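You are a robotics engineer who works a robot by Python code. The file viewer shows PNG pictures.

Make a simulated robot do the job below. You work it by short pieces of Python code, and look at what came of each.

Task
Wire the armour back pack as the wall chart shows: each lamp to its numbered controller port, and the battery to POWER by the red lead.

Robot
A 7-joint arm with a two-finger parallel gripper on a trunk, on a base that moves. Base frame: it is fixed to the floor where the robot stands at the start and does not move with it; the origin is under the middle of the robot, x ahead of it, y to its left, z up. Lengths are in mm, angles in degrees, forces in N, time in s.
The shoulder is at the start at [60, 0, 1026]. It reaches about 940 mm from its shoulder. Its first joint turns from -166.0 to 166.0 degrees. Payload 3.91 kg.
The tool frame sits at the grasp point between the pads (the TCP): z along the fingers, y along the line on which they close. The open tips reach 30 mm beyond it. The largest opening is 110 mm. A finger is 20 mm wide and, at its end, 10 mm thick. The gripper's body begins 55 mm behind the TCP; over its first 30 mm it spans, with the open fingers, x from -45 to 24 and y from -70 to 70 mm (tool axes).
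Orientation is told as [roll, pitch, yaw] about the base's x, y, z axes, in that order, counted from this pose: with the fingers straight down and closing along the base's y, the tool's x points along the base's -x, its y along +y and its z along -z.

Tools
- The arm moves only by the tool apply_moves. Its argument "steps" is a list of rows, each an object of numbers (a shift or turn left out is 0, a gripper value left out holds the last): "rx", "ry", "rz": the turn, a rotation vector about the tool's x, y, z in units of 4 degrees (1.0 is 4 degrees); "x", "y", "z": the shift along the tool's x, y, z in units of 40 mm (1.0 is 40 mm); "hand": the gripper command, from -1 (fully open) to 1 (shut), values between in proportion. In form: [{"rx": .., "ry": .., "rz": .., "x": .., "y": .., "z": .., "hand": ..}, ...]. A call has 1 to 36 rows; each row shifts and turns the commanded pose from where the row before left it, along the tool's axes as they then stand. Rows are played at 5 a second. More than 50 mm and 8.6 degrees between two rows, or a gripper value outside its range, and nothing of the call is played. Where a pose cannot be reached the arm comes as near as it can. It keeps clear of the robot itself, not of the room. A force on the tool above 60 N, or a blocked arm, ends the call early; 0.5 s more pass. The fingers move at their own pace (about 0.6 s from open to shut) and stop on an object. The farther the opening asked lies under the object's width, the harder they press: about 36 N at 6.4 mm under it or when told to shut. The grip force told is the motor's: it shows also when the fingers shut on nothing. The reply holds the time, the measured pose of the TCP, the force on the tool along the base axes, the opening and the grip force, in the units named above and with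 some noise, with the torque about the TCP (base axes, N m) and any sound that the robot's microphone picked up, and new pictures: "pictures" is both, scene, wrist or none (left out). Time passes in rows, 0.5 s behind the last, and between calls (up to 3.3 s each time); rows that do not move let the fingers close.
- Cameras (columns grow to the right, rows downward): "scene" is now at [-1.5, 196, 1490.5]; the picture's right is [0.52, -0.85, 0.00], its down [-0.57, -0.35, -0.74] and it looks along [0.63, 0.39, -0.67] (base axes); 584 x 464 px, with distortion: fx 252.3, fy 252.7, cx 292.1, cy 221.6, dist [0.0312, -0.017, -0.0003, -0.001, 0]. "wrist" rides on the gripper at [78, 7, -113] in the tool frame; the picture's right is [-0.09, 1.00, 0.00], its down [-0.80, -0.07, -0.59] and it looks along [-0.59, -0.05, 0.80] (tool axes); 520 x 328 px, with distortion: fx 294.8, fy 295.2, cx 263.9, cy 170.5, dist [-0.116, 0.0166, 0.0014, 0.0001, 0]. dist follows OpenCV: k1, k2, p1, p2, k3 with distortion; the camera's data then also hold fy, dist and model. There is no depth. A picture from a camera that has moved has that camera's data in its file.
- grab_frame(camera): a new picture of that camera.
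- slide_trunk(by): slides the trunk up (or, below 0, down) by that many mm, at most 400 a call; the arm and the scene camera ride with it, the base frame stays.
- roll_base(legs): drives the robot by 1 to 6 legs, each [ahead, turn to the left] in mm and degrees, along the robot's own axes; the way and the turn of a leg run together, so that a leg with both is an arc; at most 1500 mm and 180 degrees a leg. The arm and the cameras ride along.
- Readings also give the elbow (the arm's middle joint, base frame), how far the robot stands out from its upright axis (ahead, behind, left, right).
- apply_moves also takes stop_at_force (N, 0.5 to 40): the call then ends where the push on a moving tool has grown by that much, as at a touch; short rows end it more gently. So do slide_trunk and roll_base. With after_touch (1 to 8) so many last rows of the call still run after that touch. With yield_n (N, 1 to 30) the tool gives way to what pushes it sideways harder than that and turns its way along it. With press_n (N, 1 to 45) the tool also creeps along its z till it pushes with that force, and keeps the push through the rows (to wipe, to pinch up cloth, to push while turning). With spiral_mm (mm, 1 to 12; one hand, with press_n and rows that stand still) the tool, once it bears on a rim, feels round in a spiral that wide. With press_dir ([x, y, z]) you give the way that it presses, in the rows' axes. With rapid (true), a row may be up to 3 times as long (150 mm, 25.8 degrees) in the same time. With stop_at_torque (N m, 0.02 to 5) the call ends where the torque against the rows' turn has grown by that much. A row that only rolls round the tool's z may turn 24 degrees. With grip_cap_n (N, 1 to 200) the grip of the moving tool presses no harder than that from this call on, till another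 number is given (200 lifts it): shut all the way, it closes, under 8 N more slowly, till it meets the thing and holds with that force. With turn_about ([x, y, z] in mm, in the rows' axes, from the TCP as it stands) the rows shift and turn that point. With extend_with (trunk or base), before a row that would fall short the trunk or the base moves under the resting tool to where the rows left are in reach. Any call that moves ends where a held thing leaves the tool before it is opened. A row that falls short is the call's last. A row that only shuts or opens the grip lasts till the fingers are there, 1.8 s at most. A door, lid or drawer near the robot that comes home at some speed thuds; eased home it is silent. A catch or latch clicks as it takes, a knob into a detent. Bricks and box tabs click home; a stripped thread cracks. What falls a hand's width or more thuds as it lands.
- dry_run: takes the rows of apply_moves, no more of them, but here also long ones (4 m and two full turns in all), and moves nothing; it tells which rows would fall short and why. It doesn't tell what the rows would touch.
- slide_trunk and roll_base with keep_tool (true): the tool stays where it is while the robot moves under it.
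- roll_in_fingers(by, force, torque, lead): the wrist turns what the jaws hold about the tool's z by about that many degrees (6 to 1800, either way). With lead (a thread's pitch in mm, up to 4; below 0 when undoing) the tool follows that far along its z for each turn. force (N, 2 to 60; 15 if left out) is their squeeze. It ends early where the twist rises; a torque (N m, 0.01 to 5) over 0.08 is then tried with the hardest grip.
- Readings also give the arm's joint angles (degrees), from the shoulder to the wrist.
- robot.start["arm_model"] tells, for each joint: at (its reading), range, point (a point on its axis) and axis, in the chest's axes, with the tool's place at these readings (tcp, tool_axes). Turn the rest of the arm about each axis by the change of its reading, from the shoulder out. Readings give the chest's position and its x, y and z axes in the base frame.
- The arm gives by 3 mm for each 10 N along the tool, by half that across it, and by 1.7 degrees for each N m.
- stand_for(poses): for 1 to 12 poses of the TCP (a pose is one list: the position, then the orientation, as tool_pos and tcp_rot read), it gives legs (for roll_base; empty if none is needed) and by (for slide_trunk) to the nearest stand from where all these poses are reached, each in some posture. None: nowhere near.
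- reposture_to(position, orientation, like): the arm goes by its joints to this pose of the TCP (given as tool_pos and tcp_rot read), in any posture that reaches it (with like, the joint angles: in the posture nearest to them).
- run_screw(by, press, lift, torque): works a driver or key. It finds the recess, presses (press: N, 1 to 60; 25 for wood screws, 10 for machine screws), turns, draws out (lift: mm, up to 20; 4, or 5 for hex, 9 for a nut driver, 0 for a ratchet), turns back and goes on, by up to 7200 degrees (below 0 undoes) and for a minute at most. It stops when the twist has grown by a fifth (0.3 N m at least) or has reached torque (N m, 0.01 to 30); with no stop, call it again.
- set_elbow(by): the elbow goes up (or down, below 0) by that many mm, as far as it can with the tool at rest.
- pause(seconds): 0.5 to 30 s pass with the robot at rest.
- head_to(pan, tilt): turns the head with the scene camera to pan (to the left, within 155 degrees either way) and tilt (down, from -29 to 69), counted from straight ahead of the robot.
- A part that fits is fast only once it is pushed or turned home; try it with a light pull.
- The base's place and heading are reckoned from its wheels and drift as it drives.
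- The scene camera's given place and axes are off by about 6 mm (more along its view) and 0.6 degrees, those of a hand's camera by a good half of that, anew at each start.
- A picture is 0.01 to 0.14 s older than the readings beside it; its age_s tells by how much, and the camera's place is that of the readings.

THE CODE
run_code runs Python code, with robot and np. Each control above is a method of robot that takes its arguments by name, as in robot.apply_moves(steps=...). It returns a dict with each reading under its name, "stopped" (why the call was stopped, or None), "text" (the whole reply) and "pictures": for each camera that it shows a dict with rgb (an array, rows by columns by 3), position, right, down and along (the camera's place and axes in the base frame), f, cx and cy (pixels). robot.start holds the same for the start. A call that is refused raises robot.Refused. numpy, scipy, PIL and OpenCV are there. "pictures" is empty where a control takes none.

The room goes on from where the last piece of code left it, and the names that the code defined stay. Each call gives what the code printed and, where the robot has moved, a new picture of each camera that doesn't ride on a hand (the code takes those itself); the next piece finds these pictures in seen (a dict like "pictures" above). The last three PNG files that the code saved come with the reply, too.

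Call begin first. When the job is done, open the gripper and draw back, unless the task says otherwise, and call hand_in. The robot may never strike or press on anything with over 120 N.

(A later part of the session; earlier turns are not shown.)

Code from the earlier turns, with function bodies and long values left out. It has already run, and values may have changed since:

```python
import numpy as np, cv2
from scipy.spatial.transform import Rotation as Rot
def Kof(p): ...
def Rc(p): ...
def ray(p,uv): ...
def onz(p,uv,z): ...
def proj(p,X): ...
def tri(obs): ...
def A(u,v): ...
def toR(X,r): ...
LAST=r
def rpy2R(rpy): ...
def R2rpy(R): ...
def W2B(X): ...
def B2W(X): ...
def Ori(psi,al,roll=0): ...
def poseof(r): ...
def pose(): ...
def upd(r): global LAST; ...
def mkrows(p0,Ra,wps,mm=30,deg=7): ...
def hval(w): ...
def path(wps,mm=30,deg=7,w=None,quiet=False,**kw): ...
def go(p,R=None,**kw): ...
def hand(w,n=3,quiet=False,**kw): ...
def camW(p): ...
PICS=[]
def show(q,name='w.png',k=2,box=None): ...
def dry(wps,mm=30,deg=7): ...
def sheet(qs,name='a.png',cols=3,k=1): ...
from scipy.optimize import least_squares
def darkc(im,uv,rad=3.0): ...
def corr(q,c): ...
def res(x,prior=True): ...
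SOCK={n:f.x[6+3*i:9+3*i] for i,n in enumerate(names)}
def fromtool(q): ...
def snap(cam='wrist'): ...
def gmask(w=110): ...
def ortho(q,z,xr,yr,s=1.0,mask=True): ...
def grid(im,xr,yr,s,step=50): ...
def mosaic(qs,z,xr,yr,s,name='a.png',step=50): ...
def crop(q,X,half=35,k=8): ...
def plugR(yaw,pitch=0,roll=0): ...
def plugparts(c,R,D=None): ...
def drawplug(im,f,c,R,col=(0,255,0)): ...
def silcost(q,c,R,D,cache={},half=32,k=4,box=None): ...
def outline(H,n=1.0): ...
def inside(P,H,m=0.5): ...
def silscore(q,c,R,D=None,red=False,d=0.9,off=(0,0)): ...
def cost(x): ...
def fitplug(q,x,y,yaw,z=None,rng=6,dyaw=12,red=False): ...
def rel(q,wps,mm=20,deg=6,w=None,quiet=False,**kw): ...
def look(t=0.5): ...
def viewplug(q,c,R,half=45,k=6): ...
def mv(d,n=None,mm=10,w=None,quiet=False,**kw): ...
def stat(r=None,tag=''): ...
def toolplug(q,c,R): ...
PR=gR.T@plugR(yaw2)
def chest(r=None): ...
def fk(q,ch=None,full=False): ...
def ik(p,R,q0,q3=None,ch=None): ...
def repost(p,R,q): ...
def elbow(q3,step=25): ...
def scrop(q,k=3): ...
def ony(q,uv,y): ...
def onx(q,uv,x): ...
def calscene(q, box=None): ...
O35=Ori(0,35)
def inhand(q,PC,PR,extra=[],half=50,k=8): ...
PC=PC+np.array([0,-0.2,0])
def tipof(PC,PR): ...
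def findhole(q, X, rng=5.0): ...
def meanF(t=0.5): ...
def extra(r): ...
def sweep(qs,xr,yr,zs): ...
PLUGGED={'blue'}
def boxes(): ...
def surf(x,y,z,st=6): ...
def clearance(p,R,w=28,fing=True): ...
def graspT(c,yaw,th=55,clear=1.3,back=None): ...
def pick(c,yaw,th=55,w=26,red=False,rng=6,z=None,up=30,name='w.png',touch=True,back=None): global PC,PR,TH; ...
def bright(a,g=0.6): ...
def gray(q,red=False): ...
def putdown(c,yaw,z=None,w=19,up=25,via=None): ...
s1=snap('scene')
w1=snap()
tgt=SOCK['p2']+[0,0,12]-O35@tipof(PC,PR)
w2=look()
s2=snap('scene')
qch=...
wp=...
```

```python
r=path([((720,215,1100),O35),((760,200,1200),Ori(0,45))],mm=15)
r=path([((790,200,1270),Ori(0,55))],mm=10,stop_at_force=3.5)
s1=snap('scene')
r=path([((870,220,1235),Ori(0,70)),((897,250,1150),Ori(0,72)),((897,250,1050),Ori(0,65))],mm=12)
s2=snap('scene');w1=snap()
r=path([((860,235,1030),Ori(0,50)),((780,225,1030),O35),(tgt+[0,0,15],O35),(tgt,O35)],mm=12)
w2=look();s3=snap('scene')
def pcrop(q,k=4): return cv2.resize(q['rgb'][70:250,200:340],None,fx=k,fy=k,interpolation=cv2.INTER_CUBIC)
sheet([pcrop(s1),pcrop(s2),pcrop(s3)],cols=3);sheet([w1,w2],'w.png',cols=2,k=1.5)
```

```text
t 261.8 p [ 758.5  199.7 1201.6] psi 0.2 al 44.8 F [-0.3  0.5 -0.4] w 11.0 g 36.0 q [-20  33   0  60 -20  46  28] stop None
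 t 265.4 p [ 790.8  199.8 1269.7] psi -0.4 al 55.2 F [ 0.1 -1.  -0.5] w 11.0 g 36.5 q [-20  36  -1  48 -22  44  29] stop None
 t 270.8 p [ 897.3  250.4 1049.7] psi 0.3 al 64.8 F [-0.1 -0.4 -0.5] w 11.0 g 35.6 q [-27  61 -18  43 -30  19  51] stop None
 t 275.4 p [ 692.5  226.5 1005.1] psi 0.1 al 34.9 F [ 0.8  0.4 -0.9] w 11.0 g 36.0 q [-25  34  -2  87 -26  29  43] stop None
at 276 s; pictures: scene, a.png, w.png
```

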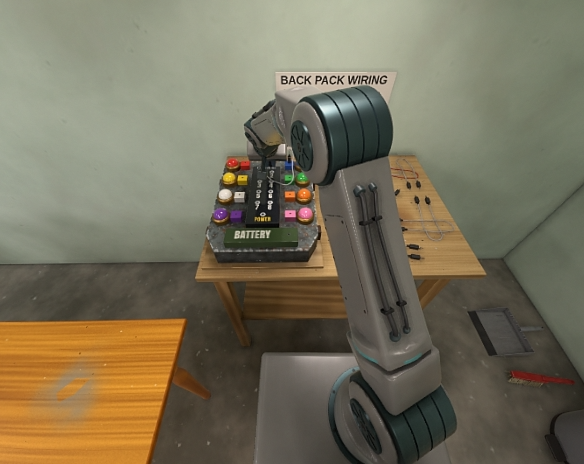

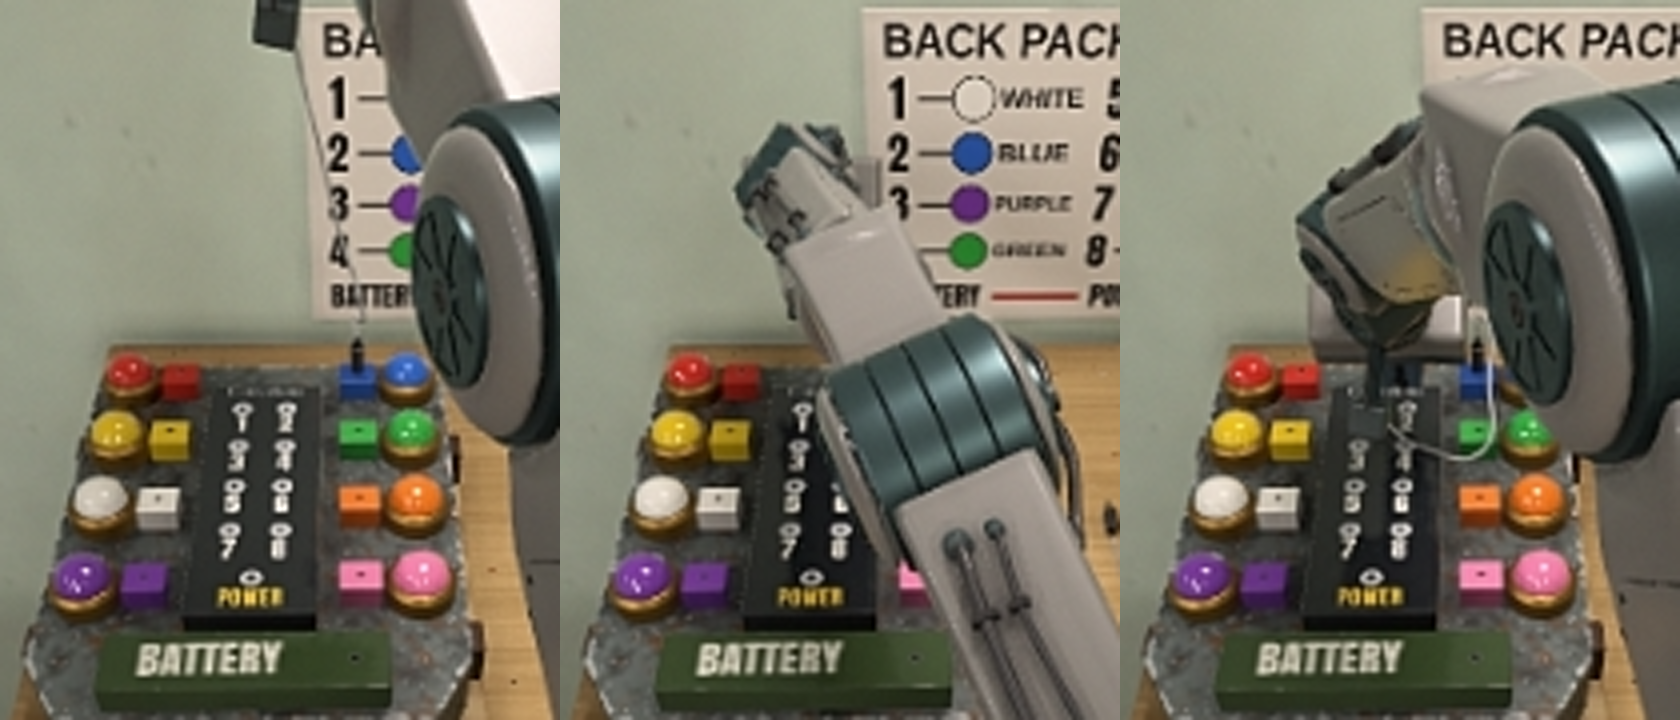

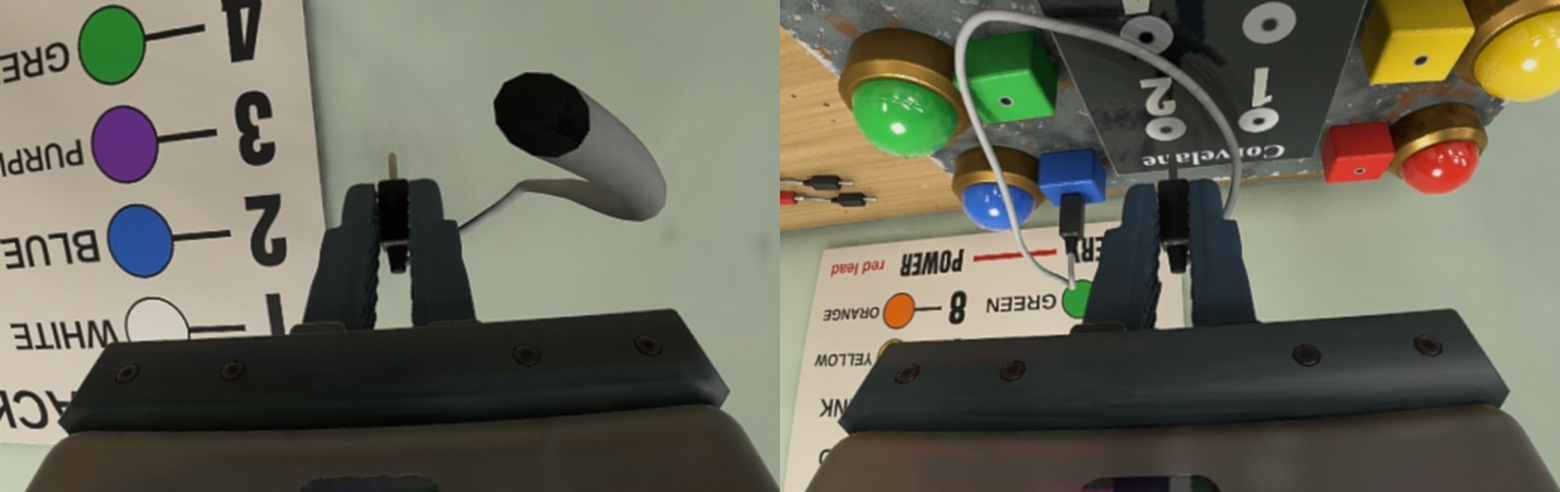

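```python
def handmask(w):
    m=np.ones((328,520),np.uint8)
    cv2.fillPoly(m,[np.array([(0,328),(0,300),(33,272),(66,222),(455,200),(492,262),(520,300),(520,328)])],0)
    a=w*0.93
    cv2.fillPoly(m,[np.array([(207-1.6*a,222),(224-1.3*a,148),(236-a,116),(286+a,112),(298+1.3*a,142),(310+1.6*a,216)],np.int32)],0)
    return m
def register(q,target=None,verbose=True):
    m=handmask(q['w']);obs=[]
    for n,X in SOCK.items():
        if n in PLUGGED: continue
        if ((X-q['position'])@q['along'])<60: continue
        uv=proj(q,X)[0]
        if not(8<uv[0]<512 and 6<uv[1]<320) or not m[int(uv[1]),int(uv[0])]: continue
        H_,sc=findhole(q,X,rng=7)
        if sc>(25 if n[0] in 'pP' and n not in('pink','purple') else 12): obs.append((n,proj(q,H_)[0],sc))
    def mod(c):
        q2=dict(q);Q=Rot.from_rotvec(np.radians(c[3:])).as_matrix();tp=q['T'][0]
        q2['position']=tp+c[:3]+Q@(q['position']-tp);q2['right'],q2['down'],q2['along']=(Q@Rc(q)).T;q2['T']=(tp+c[:3],Q@q['T'][1]);return q2
    def e(c):
        q2=mod(c);o=[]
        for n,uv,sc in obs:
            d=(proj(q2,SOCK[n])[0]-uv)/(0.3 if n==target else 0.5);s_=np.linalg.norm(d)+1e-9;o+=list(d/s_*np.sqrt(4*np.log1p(s_**2/4)))
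        return np.r_[o,c[:3]/1.8,c[3:]/0.25]
    st=[np.zeros(6)]+[np.r_[SOCK[n]-onz(q,uv,SOCK[n][2]),0,0,0] for n,uv,sc in obs]
    f=min((least_squares(e,x_) for x_ in st),key=lambda f:f.cost);q2=mod(f.x)
    rs={n:round(float(np.linalg.norm(proj(q2,SOCK[n])[0]-uv)),1) for n,uv,sc in obs}
    if verbose: print('reg',f.x.round(2),rs)
    q2['rs']=rs
    return q2
def tiperr(q,n):
    tip=q['T'][0]+q['T'][1]@tipof(PC,PR);return SOCK[n]-tip
def align(n,h=4):
    q=register(look(),n);d=tiperr(q,n);print('err',d)
    i1=inhand(q,PC,PR,[SOCK[n]],half=45,k=6)
    assert np.abs(d[:2]).max()<9
    mv([d[0],d[1],min(0,d[2]+h)],mm=4,quiet=True,stop_at_force=4)
    q=register(look(),n);d=tiperr(q,n);print('err',d)
    i2=inhand(q,PC,PR,[SOCK[n]],half=45,k=6)
    sheet([i1,i2],'w.png',cols=2)
    return d
d=align('p2')
```

```text
reg [ 0.8   0.46 -0.07 -0.06  0.06 -0.04] {'green': 0.3, 'p1': 0.2, 'p2': 0.2, 'p3': 0.2, 'p4': 0.3, 'red': 0.2, 'yellow': 0.1}
err [  0.85  -2.07 -12.27]
reg [-0.54 -1.51 -0.68 -0.11  0.09 -0.04] {'green': 0.5, 'p1': 0.2, 'p2': 0.2, 'p3': 0.2, 'p4': 0.3, 'red': 0.3, 'yellow': 0.1}
err [-0.25  1.23 -4.23]
at 278 s; pictures: scene, w.png
```

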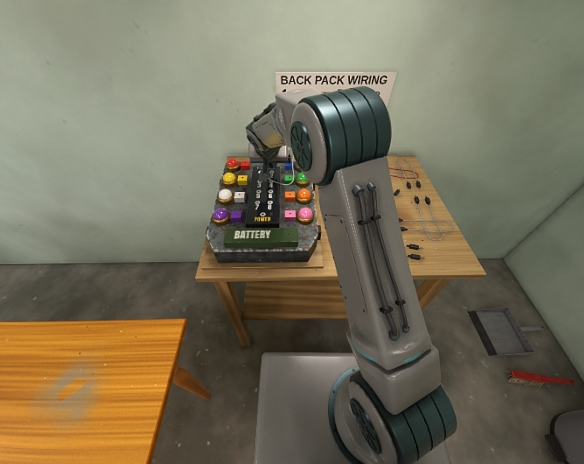

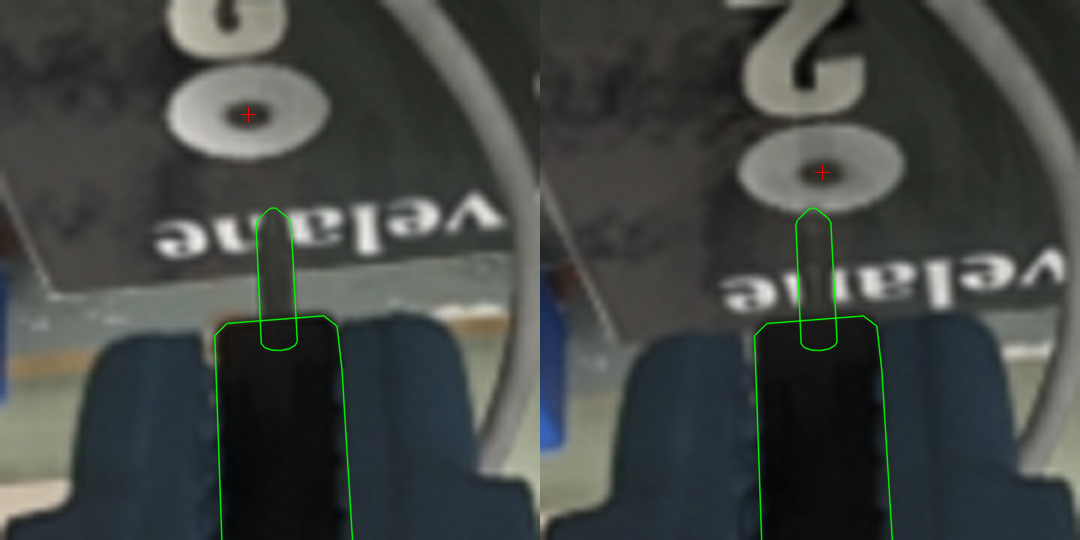

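```python
def trim(n,d,tol=0.6):
    for i in range(4):
        if np.abs(d[:2]).max()<tol: break
        mv([0.8*d[0],0.8*d[1],0],quiet=True);q=register(look(),n,False);d=tiperr(q,n);print('trim',d)
    return d
def seat(n,d):
    z0=pose()[0][2]+d[2]   # reading at which the tip meets the surface
    F0=meanF()
    r=mv([0,0,d[2]-4],mm=1.3,stop_at_force=3,quiet=True);F=meanF()-F0;q1=snap()
    print('first',bool(r['stopped']),F,'depth',round(z0-pose()[0][2],1))
    heard=[];log=[];zz=0
    for i in range(22):
        lat=np.clip(F[:2]*0.25,-.6,.6);st=2.0 if F[2]<8 else 1.5
        r=mv([lat[0],lat[1],-st],n=1,quiet=True);ex=extra(r);F=meanF()-F0;ex+=extra(LAST);dep=z0-pose()[0][2]
        log.append((round(dep,1),round(F[2],1)));heard+=ex
        if ex: print(i,ex,F)
        if F[2]>7 and dep<3.5:
            print('on surface?',log,F);sheet([inhand(q1,PC,PR,half=45,k=6),inhand(snap(),PC,PR,half=45,k=6)],'w.png',cols=2);return False
        if (any('snap' in h for h in heard) and F[2]>16) or F[2]>23: break
    print([(float(a),float(b)) for a,b in log],F);q2=snap()
    ok=any('snap' in h for h in heard)
    if ok:
        for i in range(14):
            lat=np.clip(F[:2]*0.2,-.6,.6);up=float(np.clip((F[2]+2.5)*0.45,0.6,5))
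            r=mv([lat[0],lat[1],up],n=1,quiet=True);ex=extra(r);F=meanF()-F0
            if ex: print('pull',ex)
            if F[2]<-1.8: break
        print('pull',F,'depth',round(z0-pose()[0][2],1));q3=snap()
        mv([0,0,-1.5],quiet=True)
    else: q3=q2
    sheet([inhand(q,PC,PR,half=55,k=4) for q in(q1,q2,q3)],'w.png',cols=3)
    return ok
d=trim('p2',d);ok=seat('p2',d);print(ok)
```

```text
trim [-0.43 -0.03 -4.07]
first False [ 2.49 -0.15  1.3 ] depth 3.9
7 ['heard: snap'] [0.85 0.55 8.75]
[(4.1, 2.8), (6.3, 4.1), (9.0, 3.0), (10.0, 5.3), (9.3, 8.1), (9.6, 8.9), (10.4, 10.4), (14.0, 8.7), (14.6, 9.6), (14.7, 12.8), (14.7, 14.7), (14.8, 16.7)] [ 0.92  0.31 16.66]
pull [-1.16  0.65 -4.16] depth 14.7
True
at 296 s; pictures: scene, w.png
```

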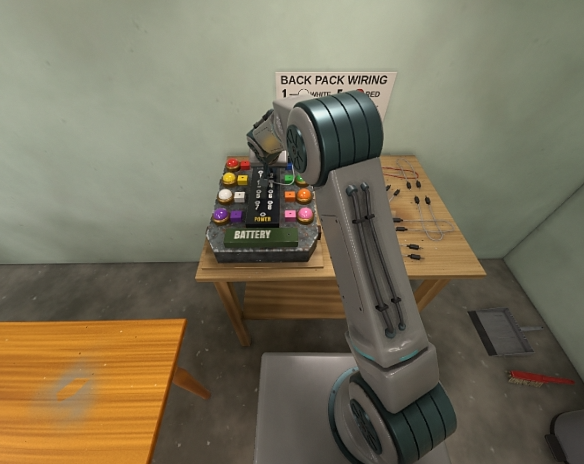

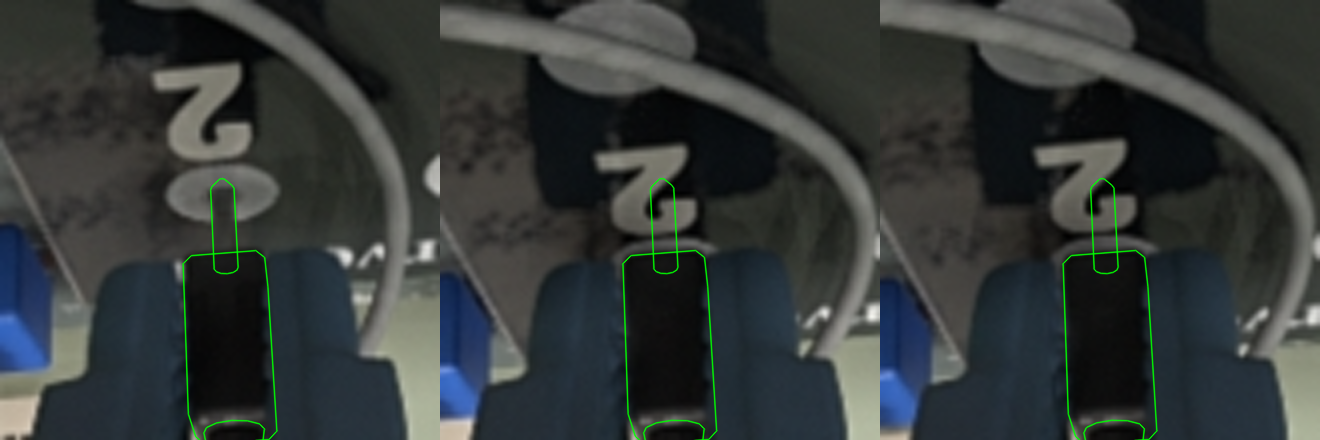

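```python
def release(n,back=60):
    PLUGGED.add(n)
    hand(18,quiet=True)
    r=mv(-pose()[1][:,2]*back,mm=8,stop_at_force=4,quiet=True)
    if not r['stopped']: mv([0,0,50],mm=15,quiet=True)
release('p2')
go((680,210,1110),Ori(0,-5),w=70,quiet=True);qa=look()
go((690,120,1090),Ori(70,0),quiet=True);qb=look()
sheet([qa,qb],'w.png',cols=2,k=1.6);stat()
```

```text
t 307.1 p [ 690.   117.2 1091.4] psi 69.8 al -0.3 F [ 0.7 -0.1  1.1] w 70.2 g 0.0 q [ -3  44  19  50 -13  88 -53] stop None
    ['mean force: [-0.07, -0.13, -0.11]']
at 307 s; pictures: scene, w.png
```

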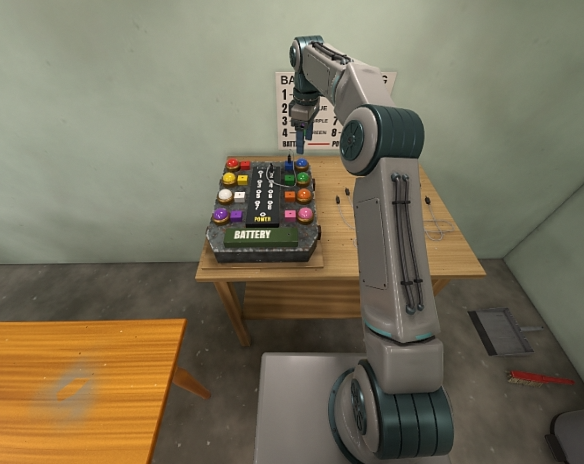

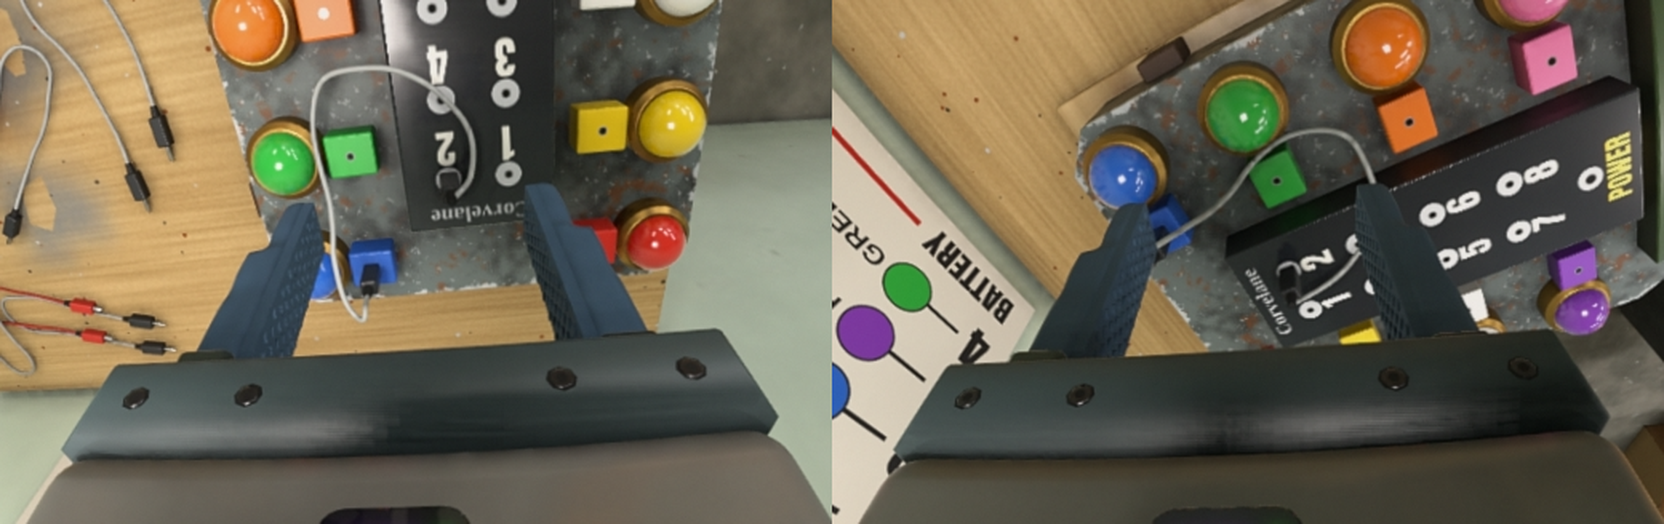

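```python
def dens(P,st=1.0):
    P=np.array(P,float);l=np.r_[0,np.cumsum(np.linalg.norm(np.diff(P,axis=0),axis=1))];t=np.arange(0,l[-1],st)
    return np.stack([np.interp(t,l,P[:,i]) for i in range(P.shape[1])],1)
def cab3d(qa,Pa,qb,Pb,zr=(838,1100)):
    B=dens(Pb,.5);out=[]
    for uv in Pa:
        zs=np.arange(zr[0],zr[1],.5);d=ray(qa,uv);X=qa['position']+d[None]*((zs-qa['position'][2])/d[2])[:,None]
        U=proj(qb,X);D=np.linalg.norm(U[:,None]-B[None],axis=2).min(1);i=D.argmin();out.append(np.r_[X[i],D[i]])
    return np.array(out)
Pa=np.array([(470,170),(467,118),(440,86),(400,70),(360,68),(325,80),(314,115),(320,165),(332,230),(340,280)])/1.6-.2
Pb=(np.array([(1160,245),(1190,228),(1230,192),(1258,158),(1285,137),(1310,131),(1340,137),(1360,155),(1372,185),(1372,225),(1355,258),(1325,287),(1296,302)])-[832,0])/1.6-.2
print(cab3d(qa,Pa,qb,Pb,(915,1020)))
```

```text
[[ 705.53  238.83  958.      0.24]
 [ 678.14  239.43  942.5     0.14]
 [ 658.56  224.7   940.      0.08]
 [ 647.09  202.45  942.5     0.14]
 [ 642.53  181.13  952.5     0.06]
 [ 649.89  155.38  930.      0.07]
 [ 652.42  167.5  1018.      0.11]
 [ 700.23  144.46  939.      0.18]
 [ 734.09  150.97  966.      0.18]
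 [ 763.67  152.65  978.      0.2 ]]
at 307 s; pictures: none, as the robot has not moved
```

```python
def tipto(X,R): return np.array(X,float)-R@np.array([0,0,30.])
Rg=Ori(92,0)
r=go(tipto((644,174,975),Rg),Rg,w=20,quiet=True);qa=look()
print(clearance(tipto((644,174,925),Rg),Rg,20))
r=go(tipto((644,174,925),Rg),Rg,mm=5,stop_at_force=3);qb=look()
r=hand(0,n=6,grip_cap_n=8);qc=snap()
sheet([qa,qb,qc],'w.png',cols=3)
```

```text
{'body': 34.6, 'side': 36.1, 'flange': 78.9, 'wrist': 129.9, 'cam': 104.0, 'fing': -3.3}
 t 311.2 p [644.5 176.3 964.7] psi 92.1 al -0.1 F [ 0.7 -0.  -0.1] w 20.5 g 0.1 q [ -4  43  23  74 -17  66 -64] stop stopped in row 9: the force on the tool changed by as much as was asked; the commanded pose now lies on the row's line, as far along as the tool got
 t 313.8 p [644.9 175.8 965. ] psi 92.0 al -0.1 F [ 0.9 -0.2  1. ] w 2.3 g 18.0 q [ -4  43  23  74 -17  66 -64] stop None
    ['mean force: [-0.04, 0.27, -0.01]']
at 314 s; pictures: scene, w.png
```

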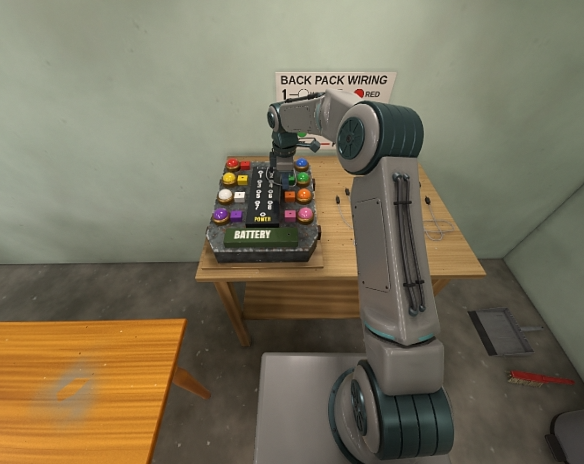

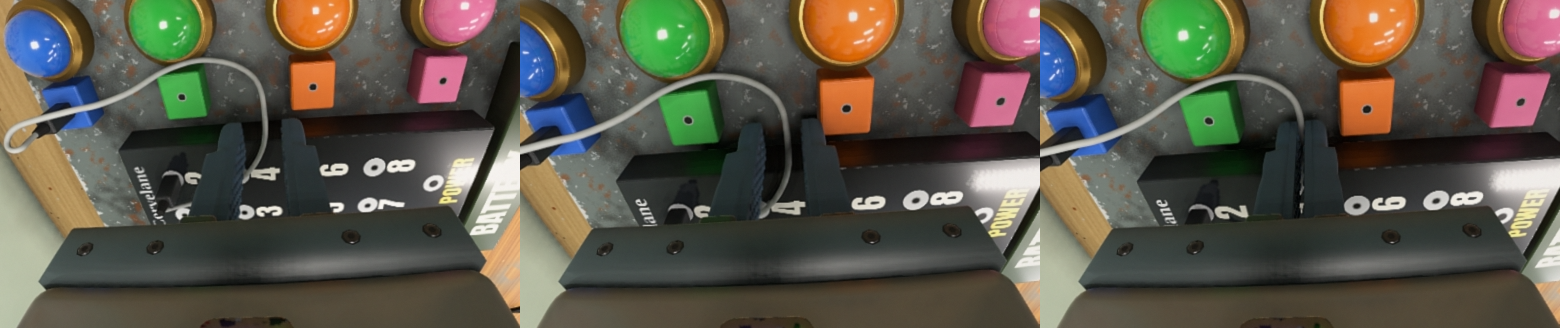

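```python
wps=[((650,172,990),Ori(92,0)),((690,160,1055),Ori(110,0)),((765,170,1070),Ori(150,-20)),((820,200,1015),Ori(180,-35)),((835,220,965),Ori(185,-35))]
wp=[(tipto(X,R_),R_) for X,R_ in wps]
print(dry(wp));print([clearance(p_,R_,4) for p_,R_ in wp])
r=path(wp,mm=10,deg=5,stop_at_force=4);qa=look();s1=snap('scene')
if not r['stopped']:
    hand(24,grip_cap_n=200);mv([0,0,100],mm=10,stop_at_force=3);qb=look();s2=snap('scene')
    sheet([qa,qb],'w.png',cols=2,k=1.5);sheet([pcrop(s1),pcrop(s2)],cols=2)
```

```text
every row is in reach
[{'body': 96.6, 'side': 95.6, 'flange': 140.9, 'wrist': 194.5, 'cam': 169.0, 'fing': 45.0}, {'body': 160.7, 'side': 159.4, 'flange': 204.6, 'wrist': 224.5, 'cam': 227.8, 'fing': 87.6}, {'body': 161.4, 'side': 153.9, 'flange': 197.9, 'wrist': 202.5, 'cam': 167.9, 'fing': 95.5}, {'body': 94.9, 'side': 79.2, 'flange': 118.0, 'wrist': 159.4, 'cam': 155.3, 'fing': 45.9}, {'body': 48.5, 'side': 38.3, 'flange': 68.1, 'wrist': 107.4, 'cam': 138.0, 'fing': 36.5}]
 t 328.2 p [816.3 218.2 991.4] psi -175.0 al -35.1 F [-0.7  0.1 -0.5] w 2.3 g 18.2 q [  -6   56   29   54  -44   45 -145] stop None
 t 329.7 p [817.1 216.7 992.2] psi -175.0 al -35.1 F [ 0.6 -0.5 -0.5] w 24.5 g 0.0 q [  -6   56   29   54  -44   44 -145] stop None
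    ['mean force: [-0.03, 0.09, -0.14]']
 t 334.1 p [ 816.8  218.2 1078.7] psi -175.0 al -35.1 F [-1.5  1.1 -0.7] w 24.5 g 0.0 q [  -7   54   32   43  -41   56 -152] stop stopped in row 10: the force on the tool changed by as much as was asked; the commanded pose now lies on the row's line, as far along as the tool got
at 335 s; pictures: scene, w.png, a.png
```

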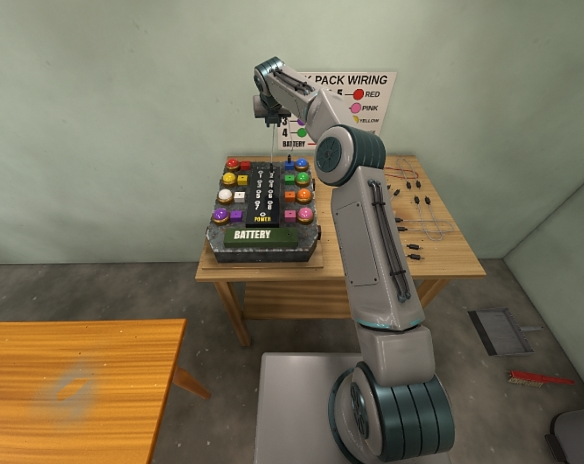

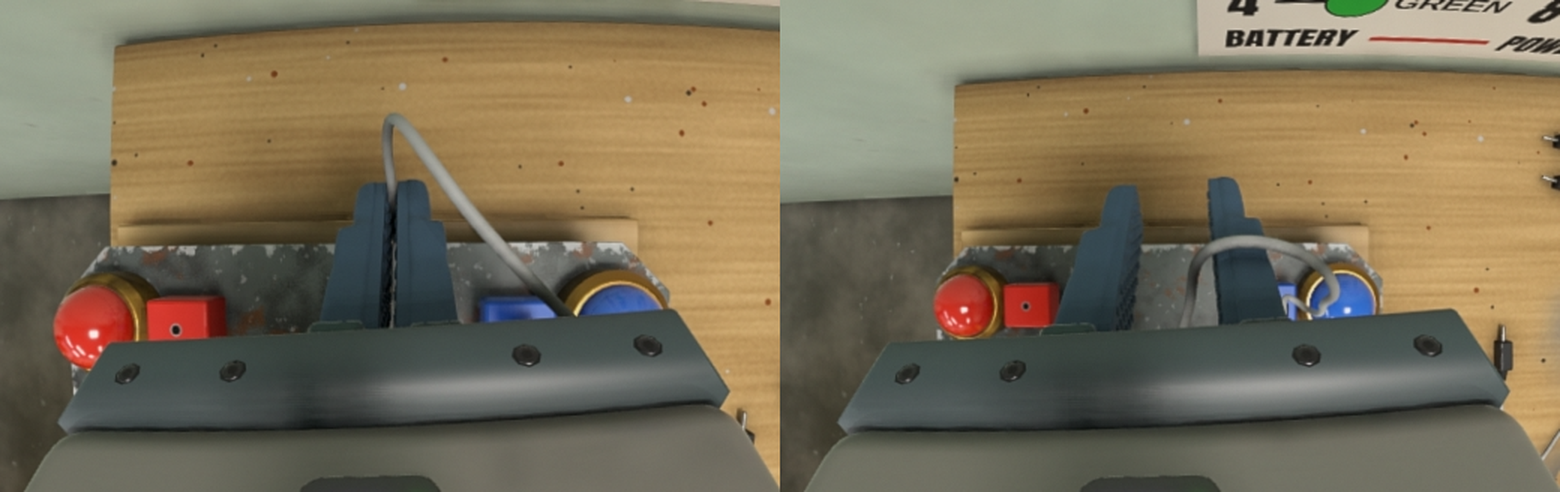

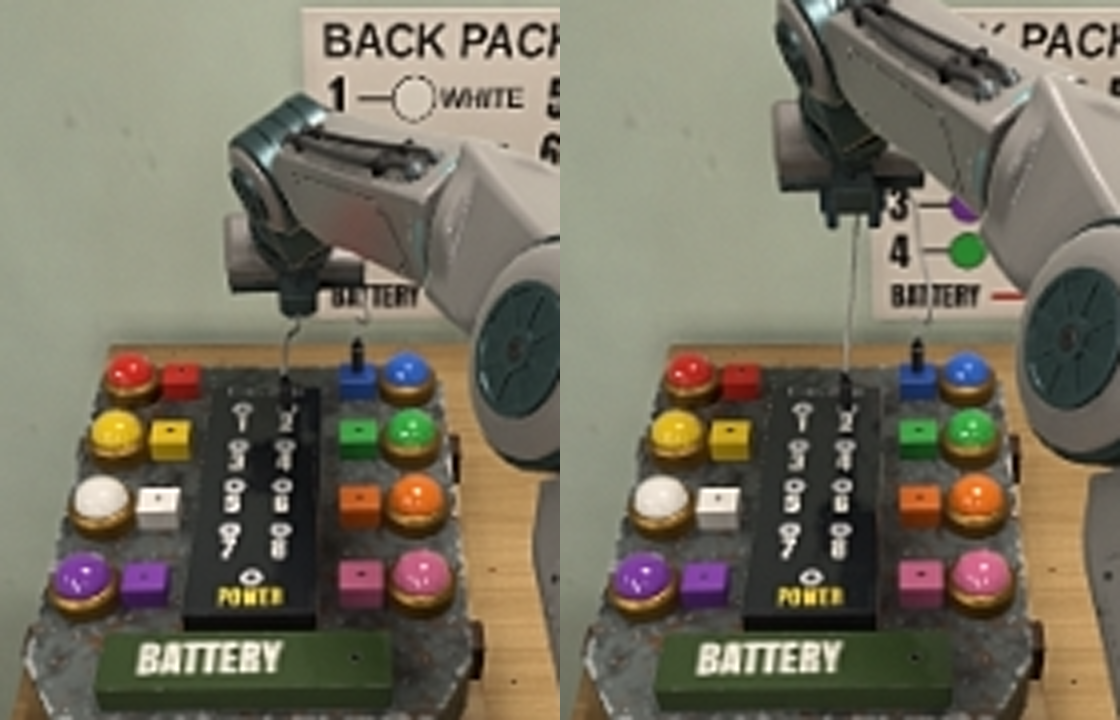

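```python
r=mv([10,0,-60],mm=10);qa=look();s1=snap('scene')
r=go((770,215,1040),Ori(185,-15),mm=8,stop_at_force=3);qb=look();s2=snap('scene')
sheet([qa,qb],'w.png',cols=2,k=1.5);sheet([pcrop(s1),pcrop(s2)],cols=2)
```

```text
t 336.3 p [ 826.4  218.7 1018.3] psi -175.2 al -35.0 F [0.1 1.2 0.2] w 24.5 g 0.1 q [  -7   57   30   47  -42   49 -149] stop None
 t 339.5 p [ 771.2  213.  1039.4] psi -175.0 al -15.3 F [-0.5 -0.4  0.6] w 24.5 g 0.1 q [  -9   60   34   33  -34   78 -158] stop None
at 340 s; pictures: scene, w.png, a.png
```

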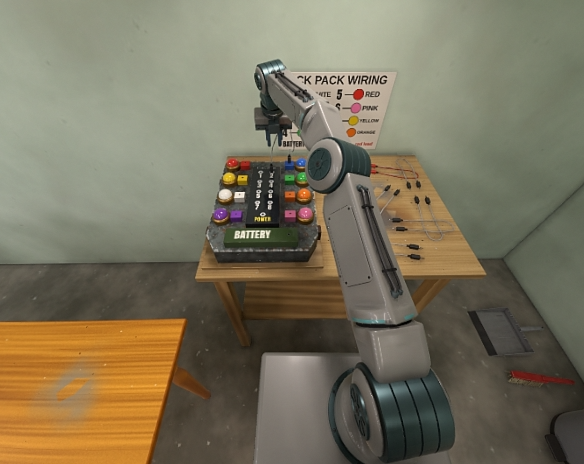

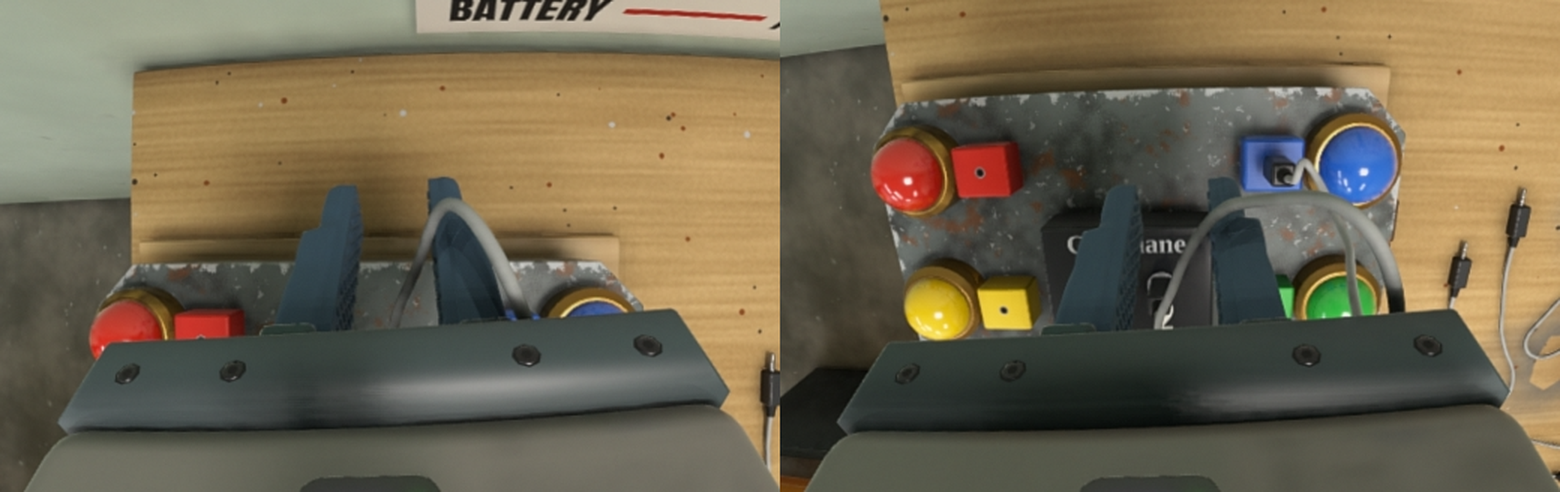

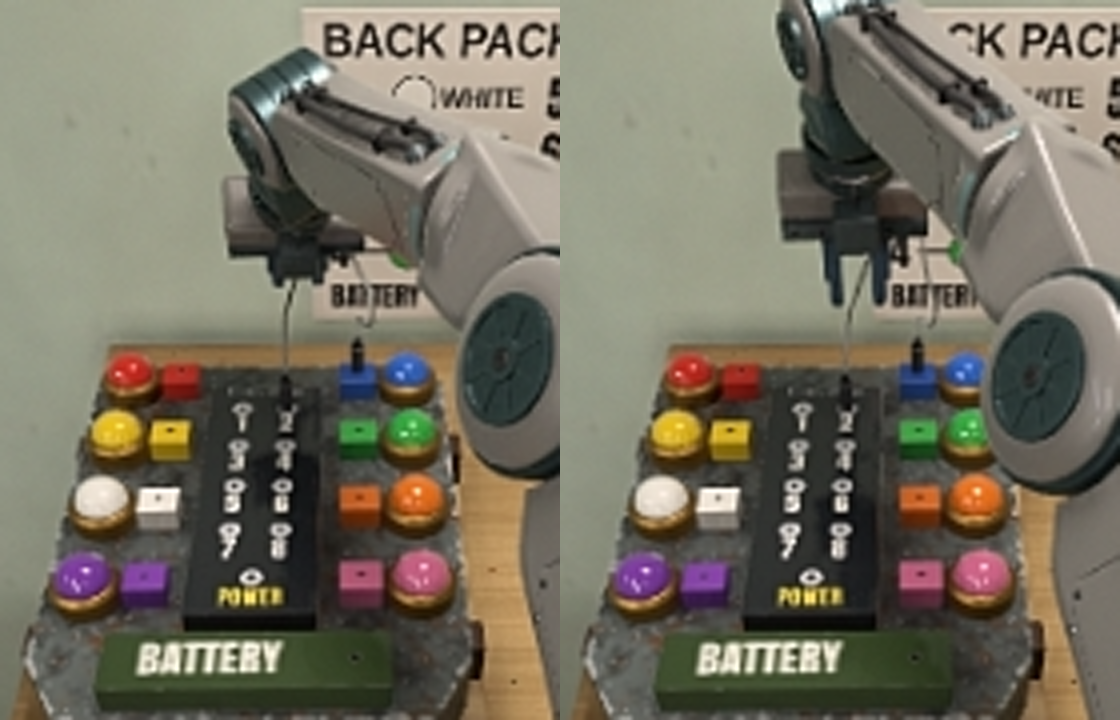

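```python
r=go((750,205,1110),Ori(185,-10),mm=6,stop_at_force=3);qa=look();s1=snap('scene')
if not r['stopped']:
    r=go((700,200,1180),Ori(185,-20),mm=8,stop_at_force=3)
qb=look();s2=snap('scene')
sheet([qa,qb],'w.png',cols=2,k=1.5);sheet([pcrop(s1),pcrop(s2)],cols=2)
```

```text
t 342.6 p [ 753.4  209.  1089.5] psi -175.0 al -11.6 F [-0.1 -0.2 -0.9] w 24.5 g 0.0 q [ -15   64   26   12  -28   94 -165] stop None
    ['out of reach, approached as far as the arm can: row 10 (row 10: the arm is stretched; short by 6.0 mm and 0.0 degrees)']
 t 347.8 p [ 699.5  197.8 1180.9] psi -175.0 al -20.0 F [ 0.1 -0.3 -0.5] w 24.5 g 0.1 q [  -5   39   32   49  -27   77 -156] stop None
at 348 s; pictures: scene, w.png, a.png
```

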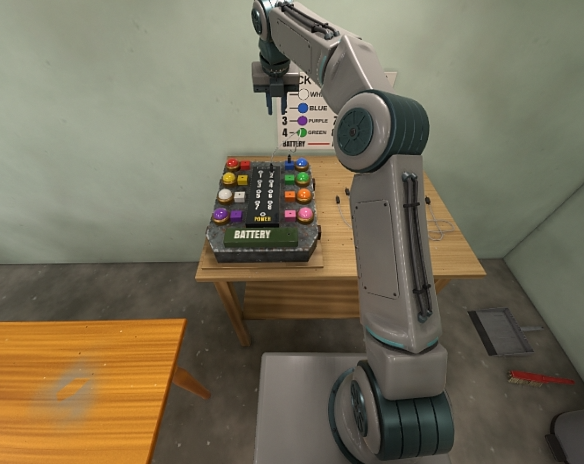

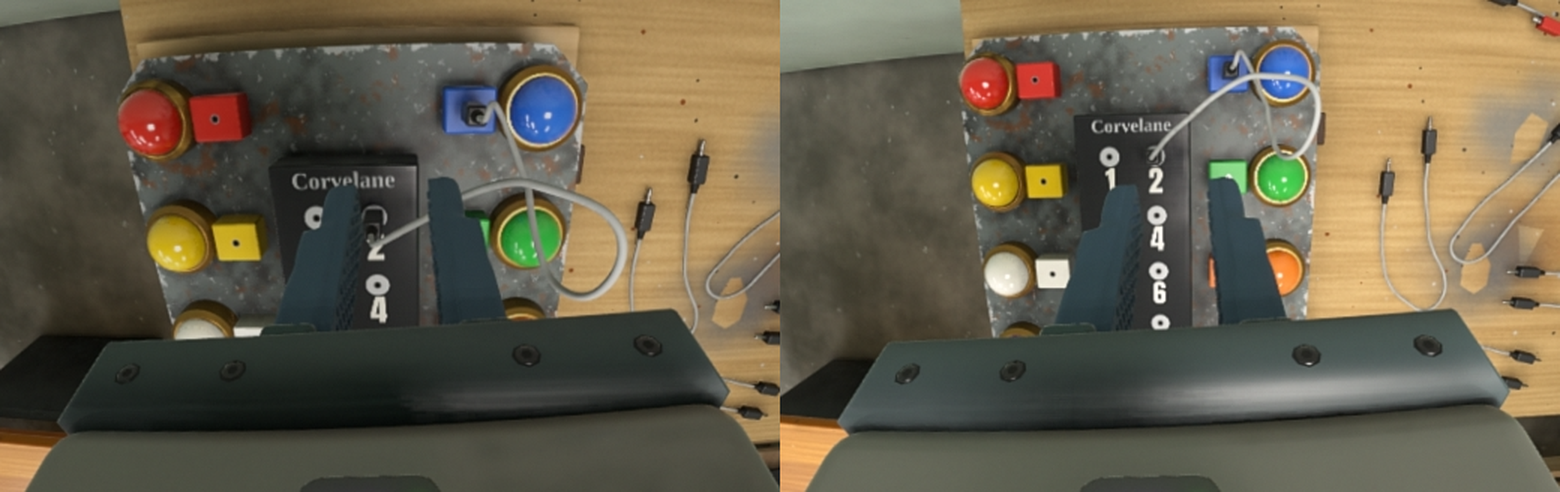

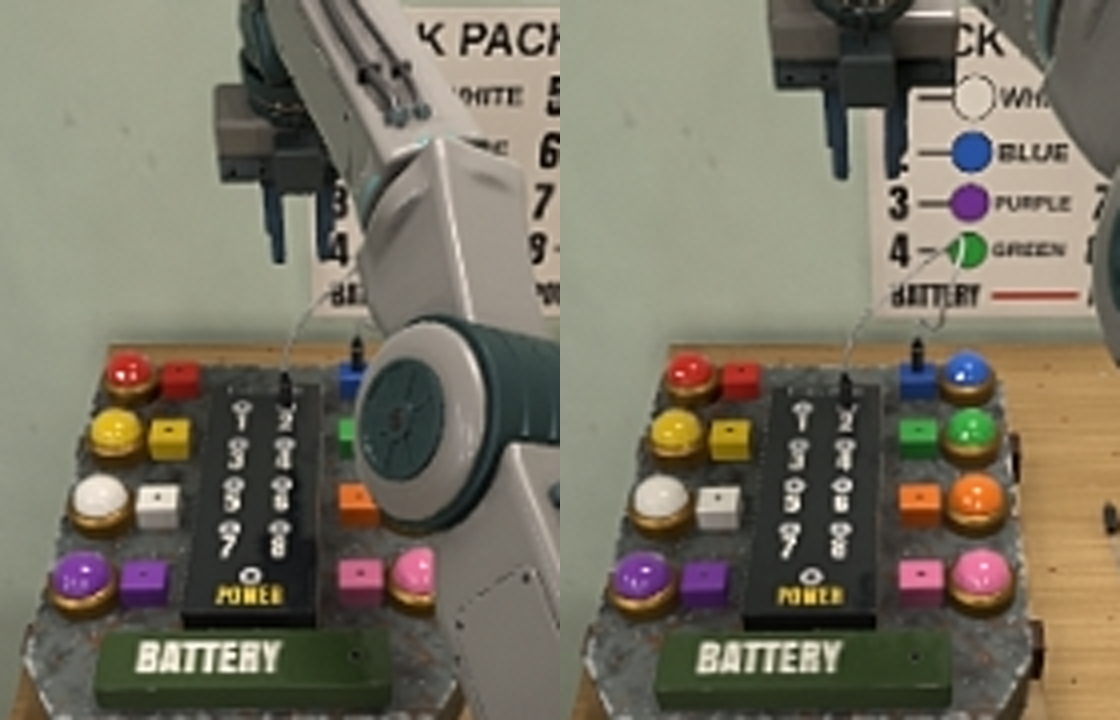

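```python
r=path([((640,60,1180),Ori(180,-30)),((630,-20,980),Ori(180,-50))],mm=25)
elbow(10)
q=look();c,yaw,sc=fitplug(q,675,-18,0,rng=9);print(c,yaw,sc)
qd=pick(c,yaw,th=55,w=24)
r=mv([0,0,70],mm=15);q=look();show(q,'a.png',1.5)
```

```text
t 352.0 p [628.9 -18.5 980.7] psi -180.0 al -49.9 F [ 0.4 -0.1  0.3] w 24.5 g 0.0 q [ -15   22  -20  122  -31  -15 -147] stop None
 t 353.1 p [628.9 -17.5 979.8] psi 179.8 al -49.8 F [-0.1  0.1  0.3] w 24.5 g 0.1 q [  -8   21  -11  122  -21  -14 -158] stop None
[684.42 -13.41 843.3 ] 0.6566880720395571 44.27739156443687
clear {'body': 27.4, 'side': 22.0, 'flange': 39.2, 'wrist': 23.9, 'cam': 102.4, 'fing': 53.6}
fit [686.01 -13.12 843.3 ] 1.0 48
fit [685.43 -11.75 843.3 ] 1.2 48
touch True [-1.82 -0.89  0.35]
 t 361.6 p [662.3 -13.9 867. ] psi -178.9 al -54.7 F [-0.3 -0.1  0.8] w 10.8 g 35.6 q [ -17   42  -23  119  -18  -36 -154] stop None
    ['mean force: [0.09, 0.09, 0.08]']
 t 364.2 p [660.8 -16.  947.2] psi -179.0 al -54.7 F [ 0.8  0.1 -0.2] w 10.8 g 36.1 q [ -17   31  -23  119  -24  -25 -151] stop None
at 365 s; pictures: scene, w.png, a.png
```

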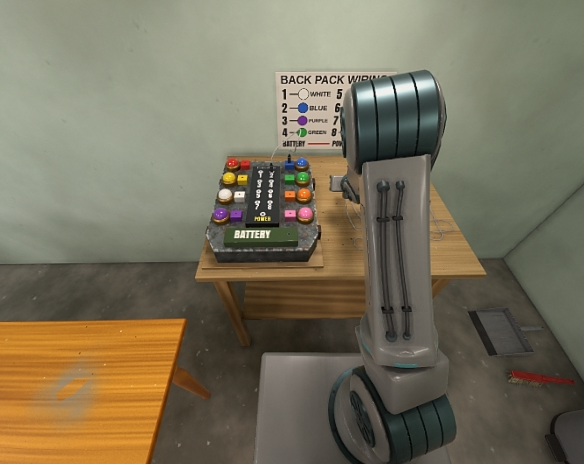

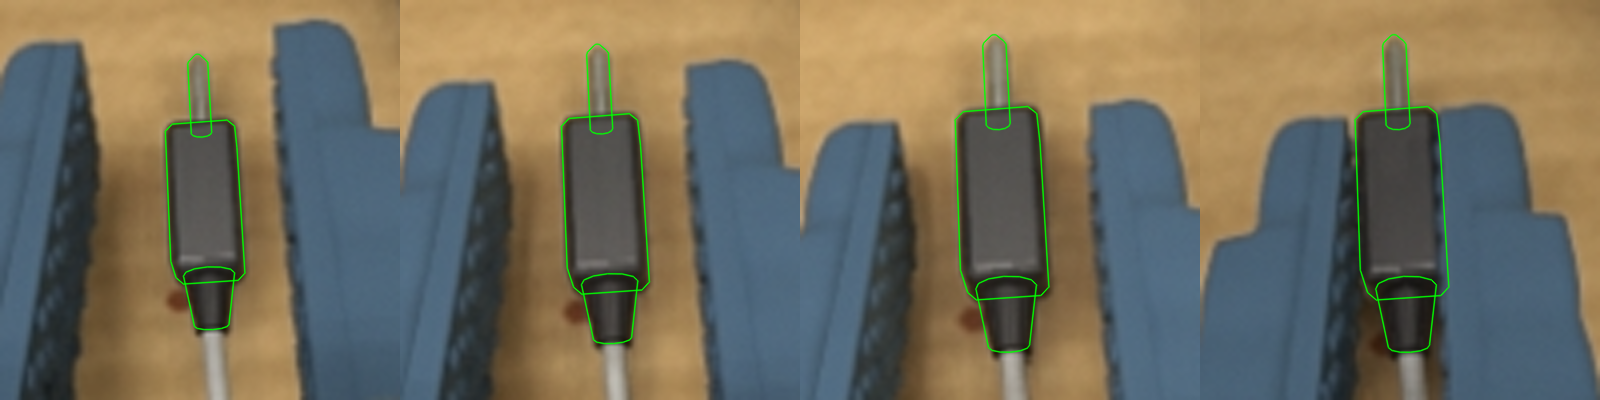

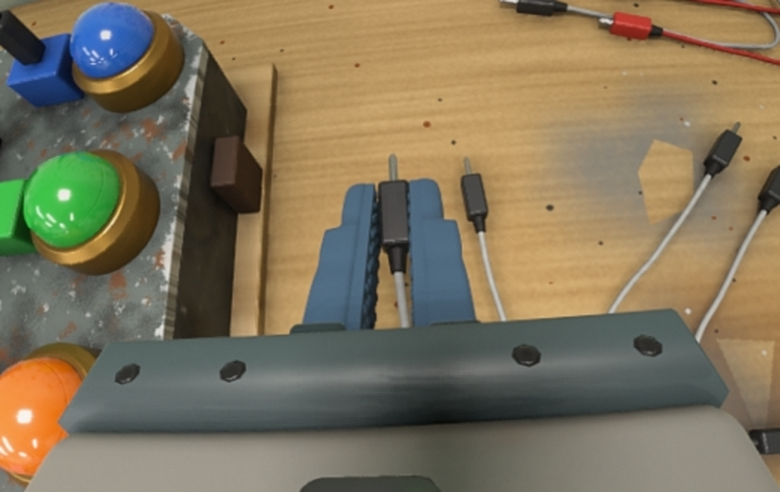

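```python
wp=[((640,-20,1050),Ori(170,-50)),((630,-20,1110),Ori(120,-15)),((620,-10,1130),Ori(70,15)),((600,0,1130),Ori(25,32)),((590,10,1120),O35)]
r=path(wp,mm=20,deg=6)
elbow(25)
s1=snap('scene');w1=snap()
def hov(n,R,h=12): return SOCK[n]+[0,0,h]-R@tipof(PC,PR)
tgt=hov('p7',O35)
r=path([((545,150,1080),O35),(tgt+[0,0,25],O35),(tgt,O35)],mm=15)
w2=look();s2=snap('scene')
sheet([scrop(s1),scrop(s2)],cols=2);sheet([w1,w2],'w.png',cols=2,k=1.5)
```

```text
t 373.7 p [ 587.2   13.5 1120.5] psi 0.1 al 35.4 F [ 0.5  0.5 -0.5] w 10.8 g 35.5 q [-53  10 -56 109  16  31 -12] stop None
 t 378.5 p [ 587.9   13.5 1120.2] psi 0.1 al 35.3 F [ 0.1 -1.   0. ] w 10.8 g 35.6 q [ 16   6  19 109  -8  30   8] stop None
 t 383.7 p [ 541.   259.8 1007.4] psi -0.1 al 35.3 F [ 0.8 -0.8  0. ] w 10.8 g 35.9 q [-18  20  21 112 -58  32  82] stop None
at 384 s; pictures: scene, a.png, w.png
```

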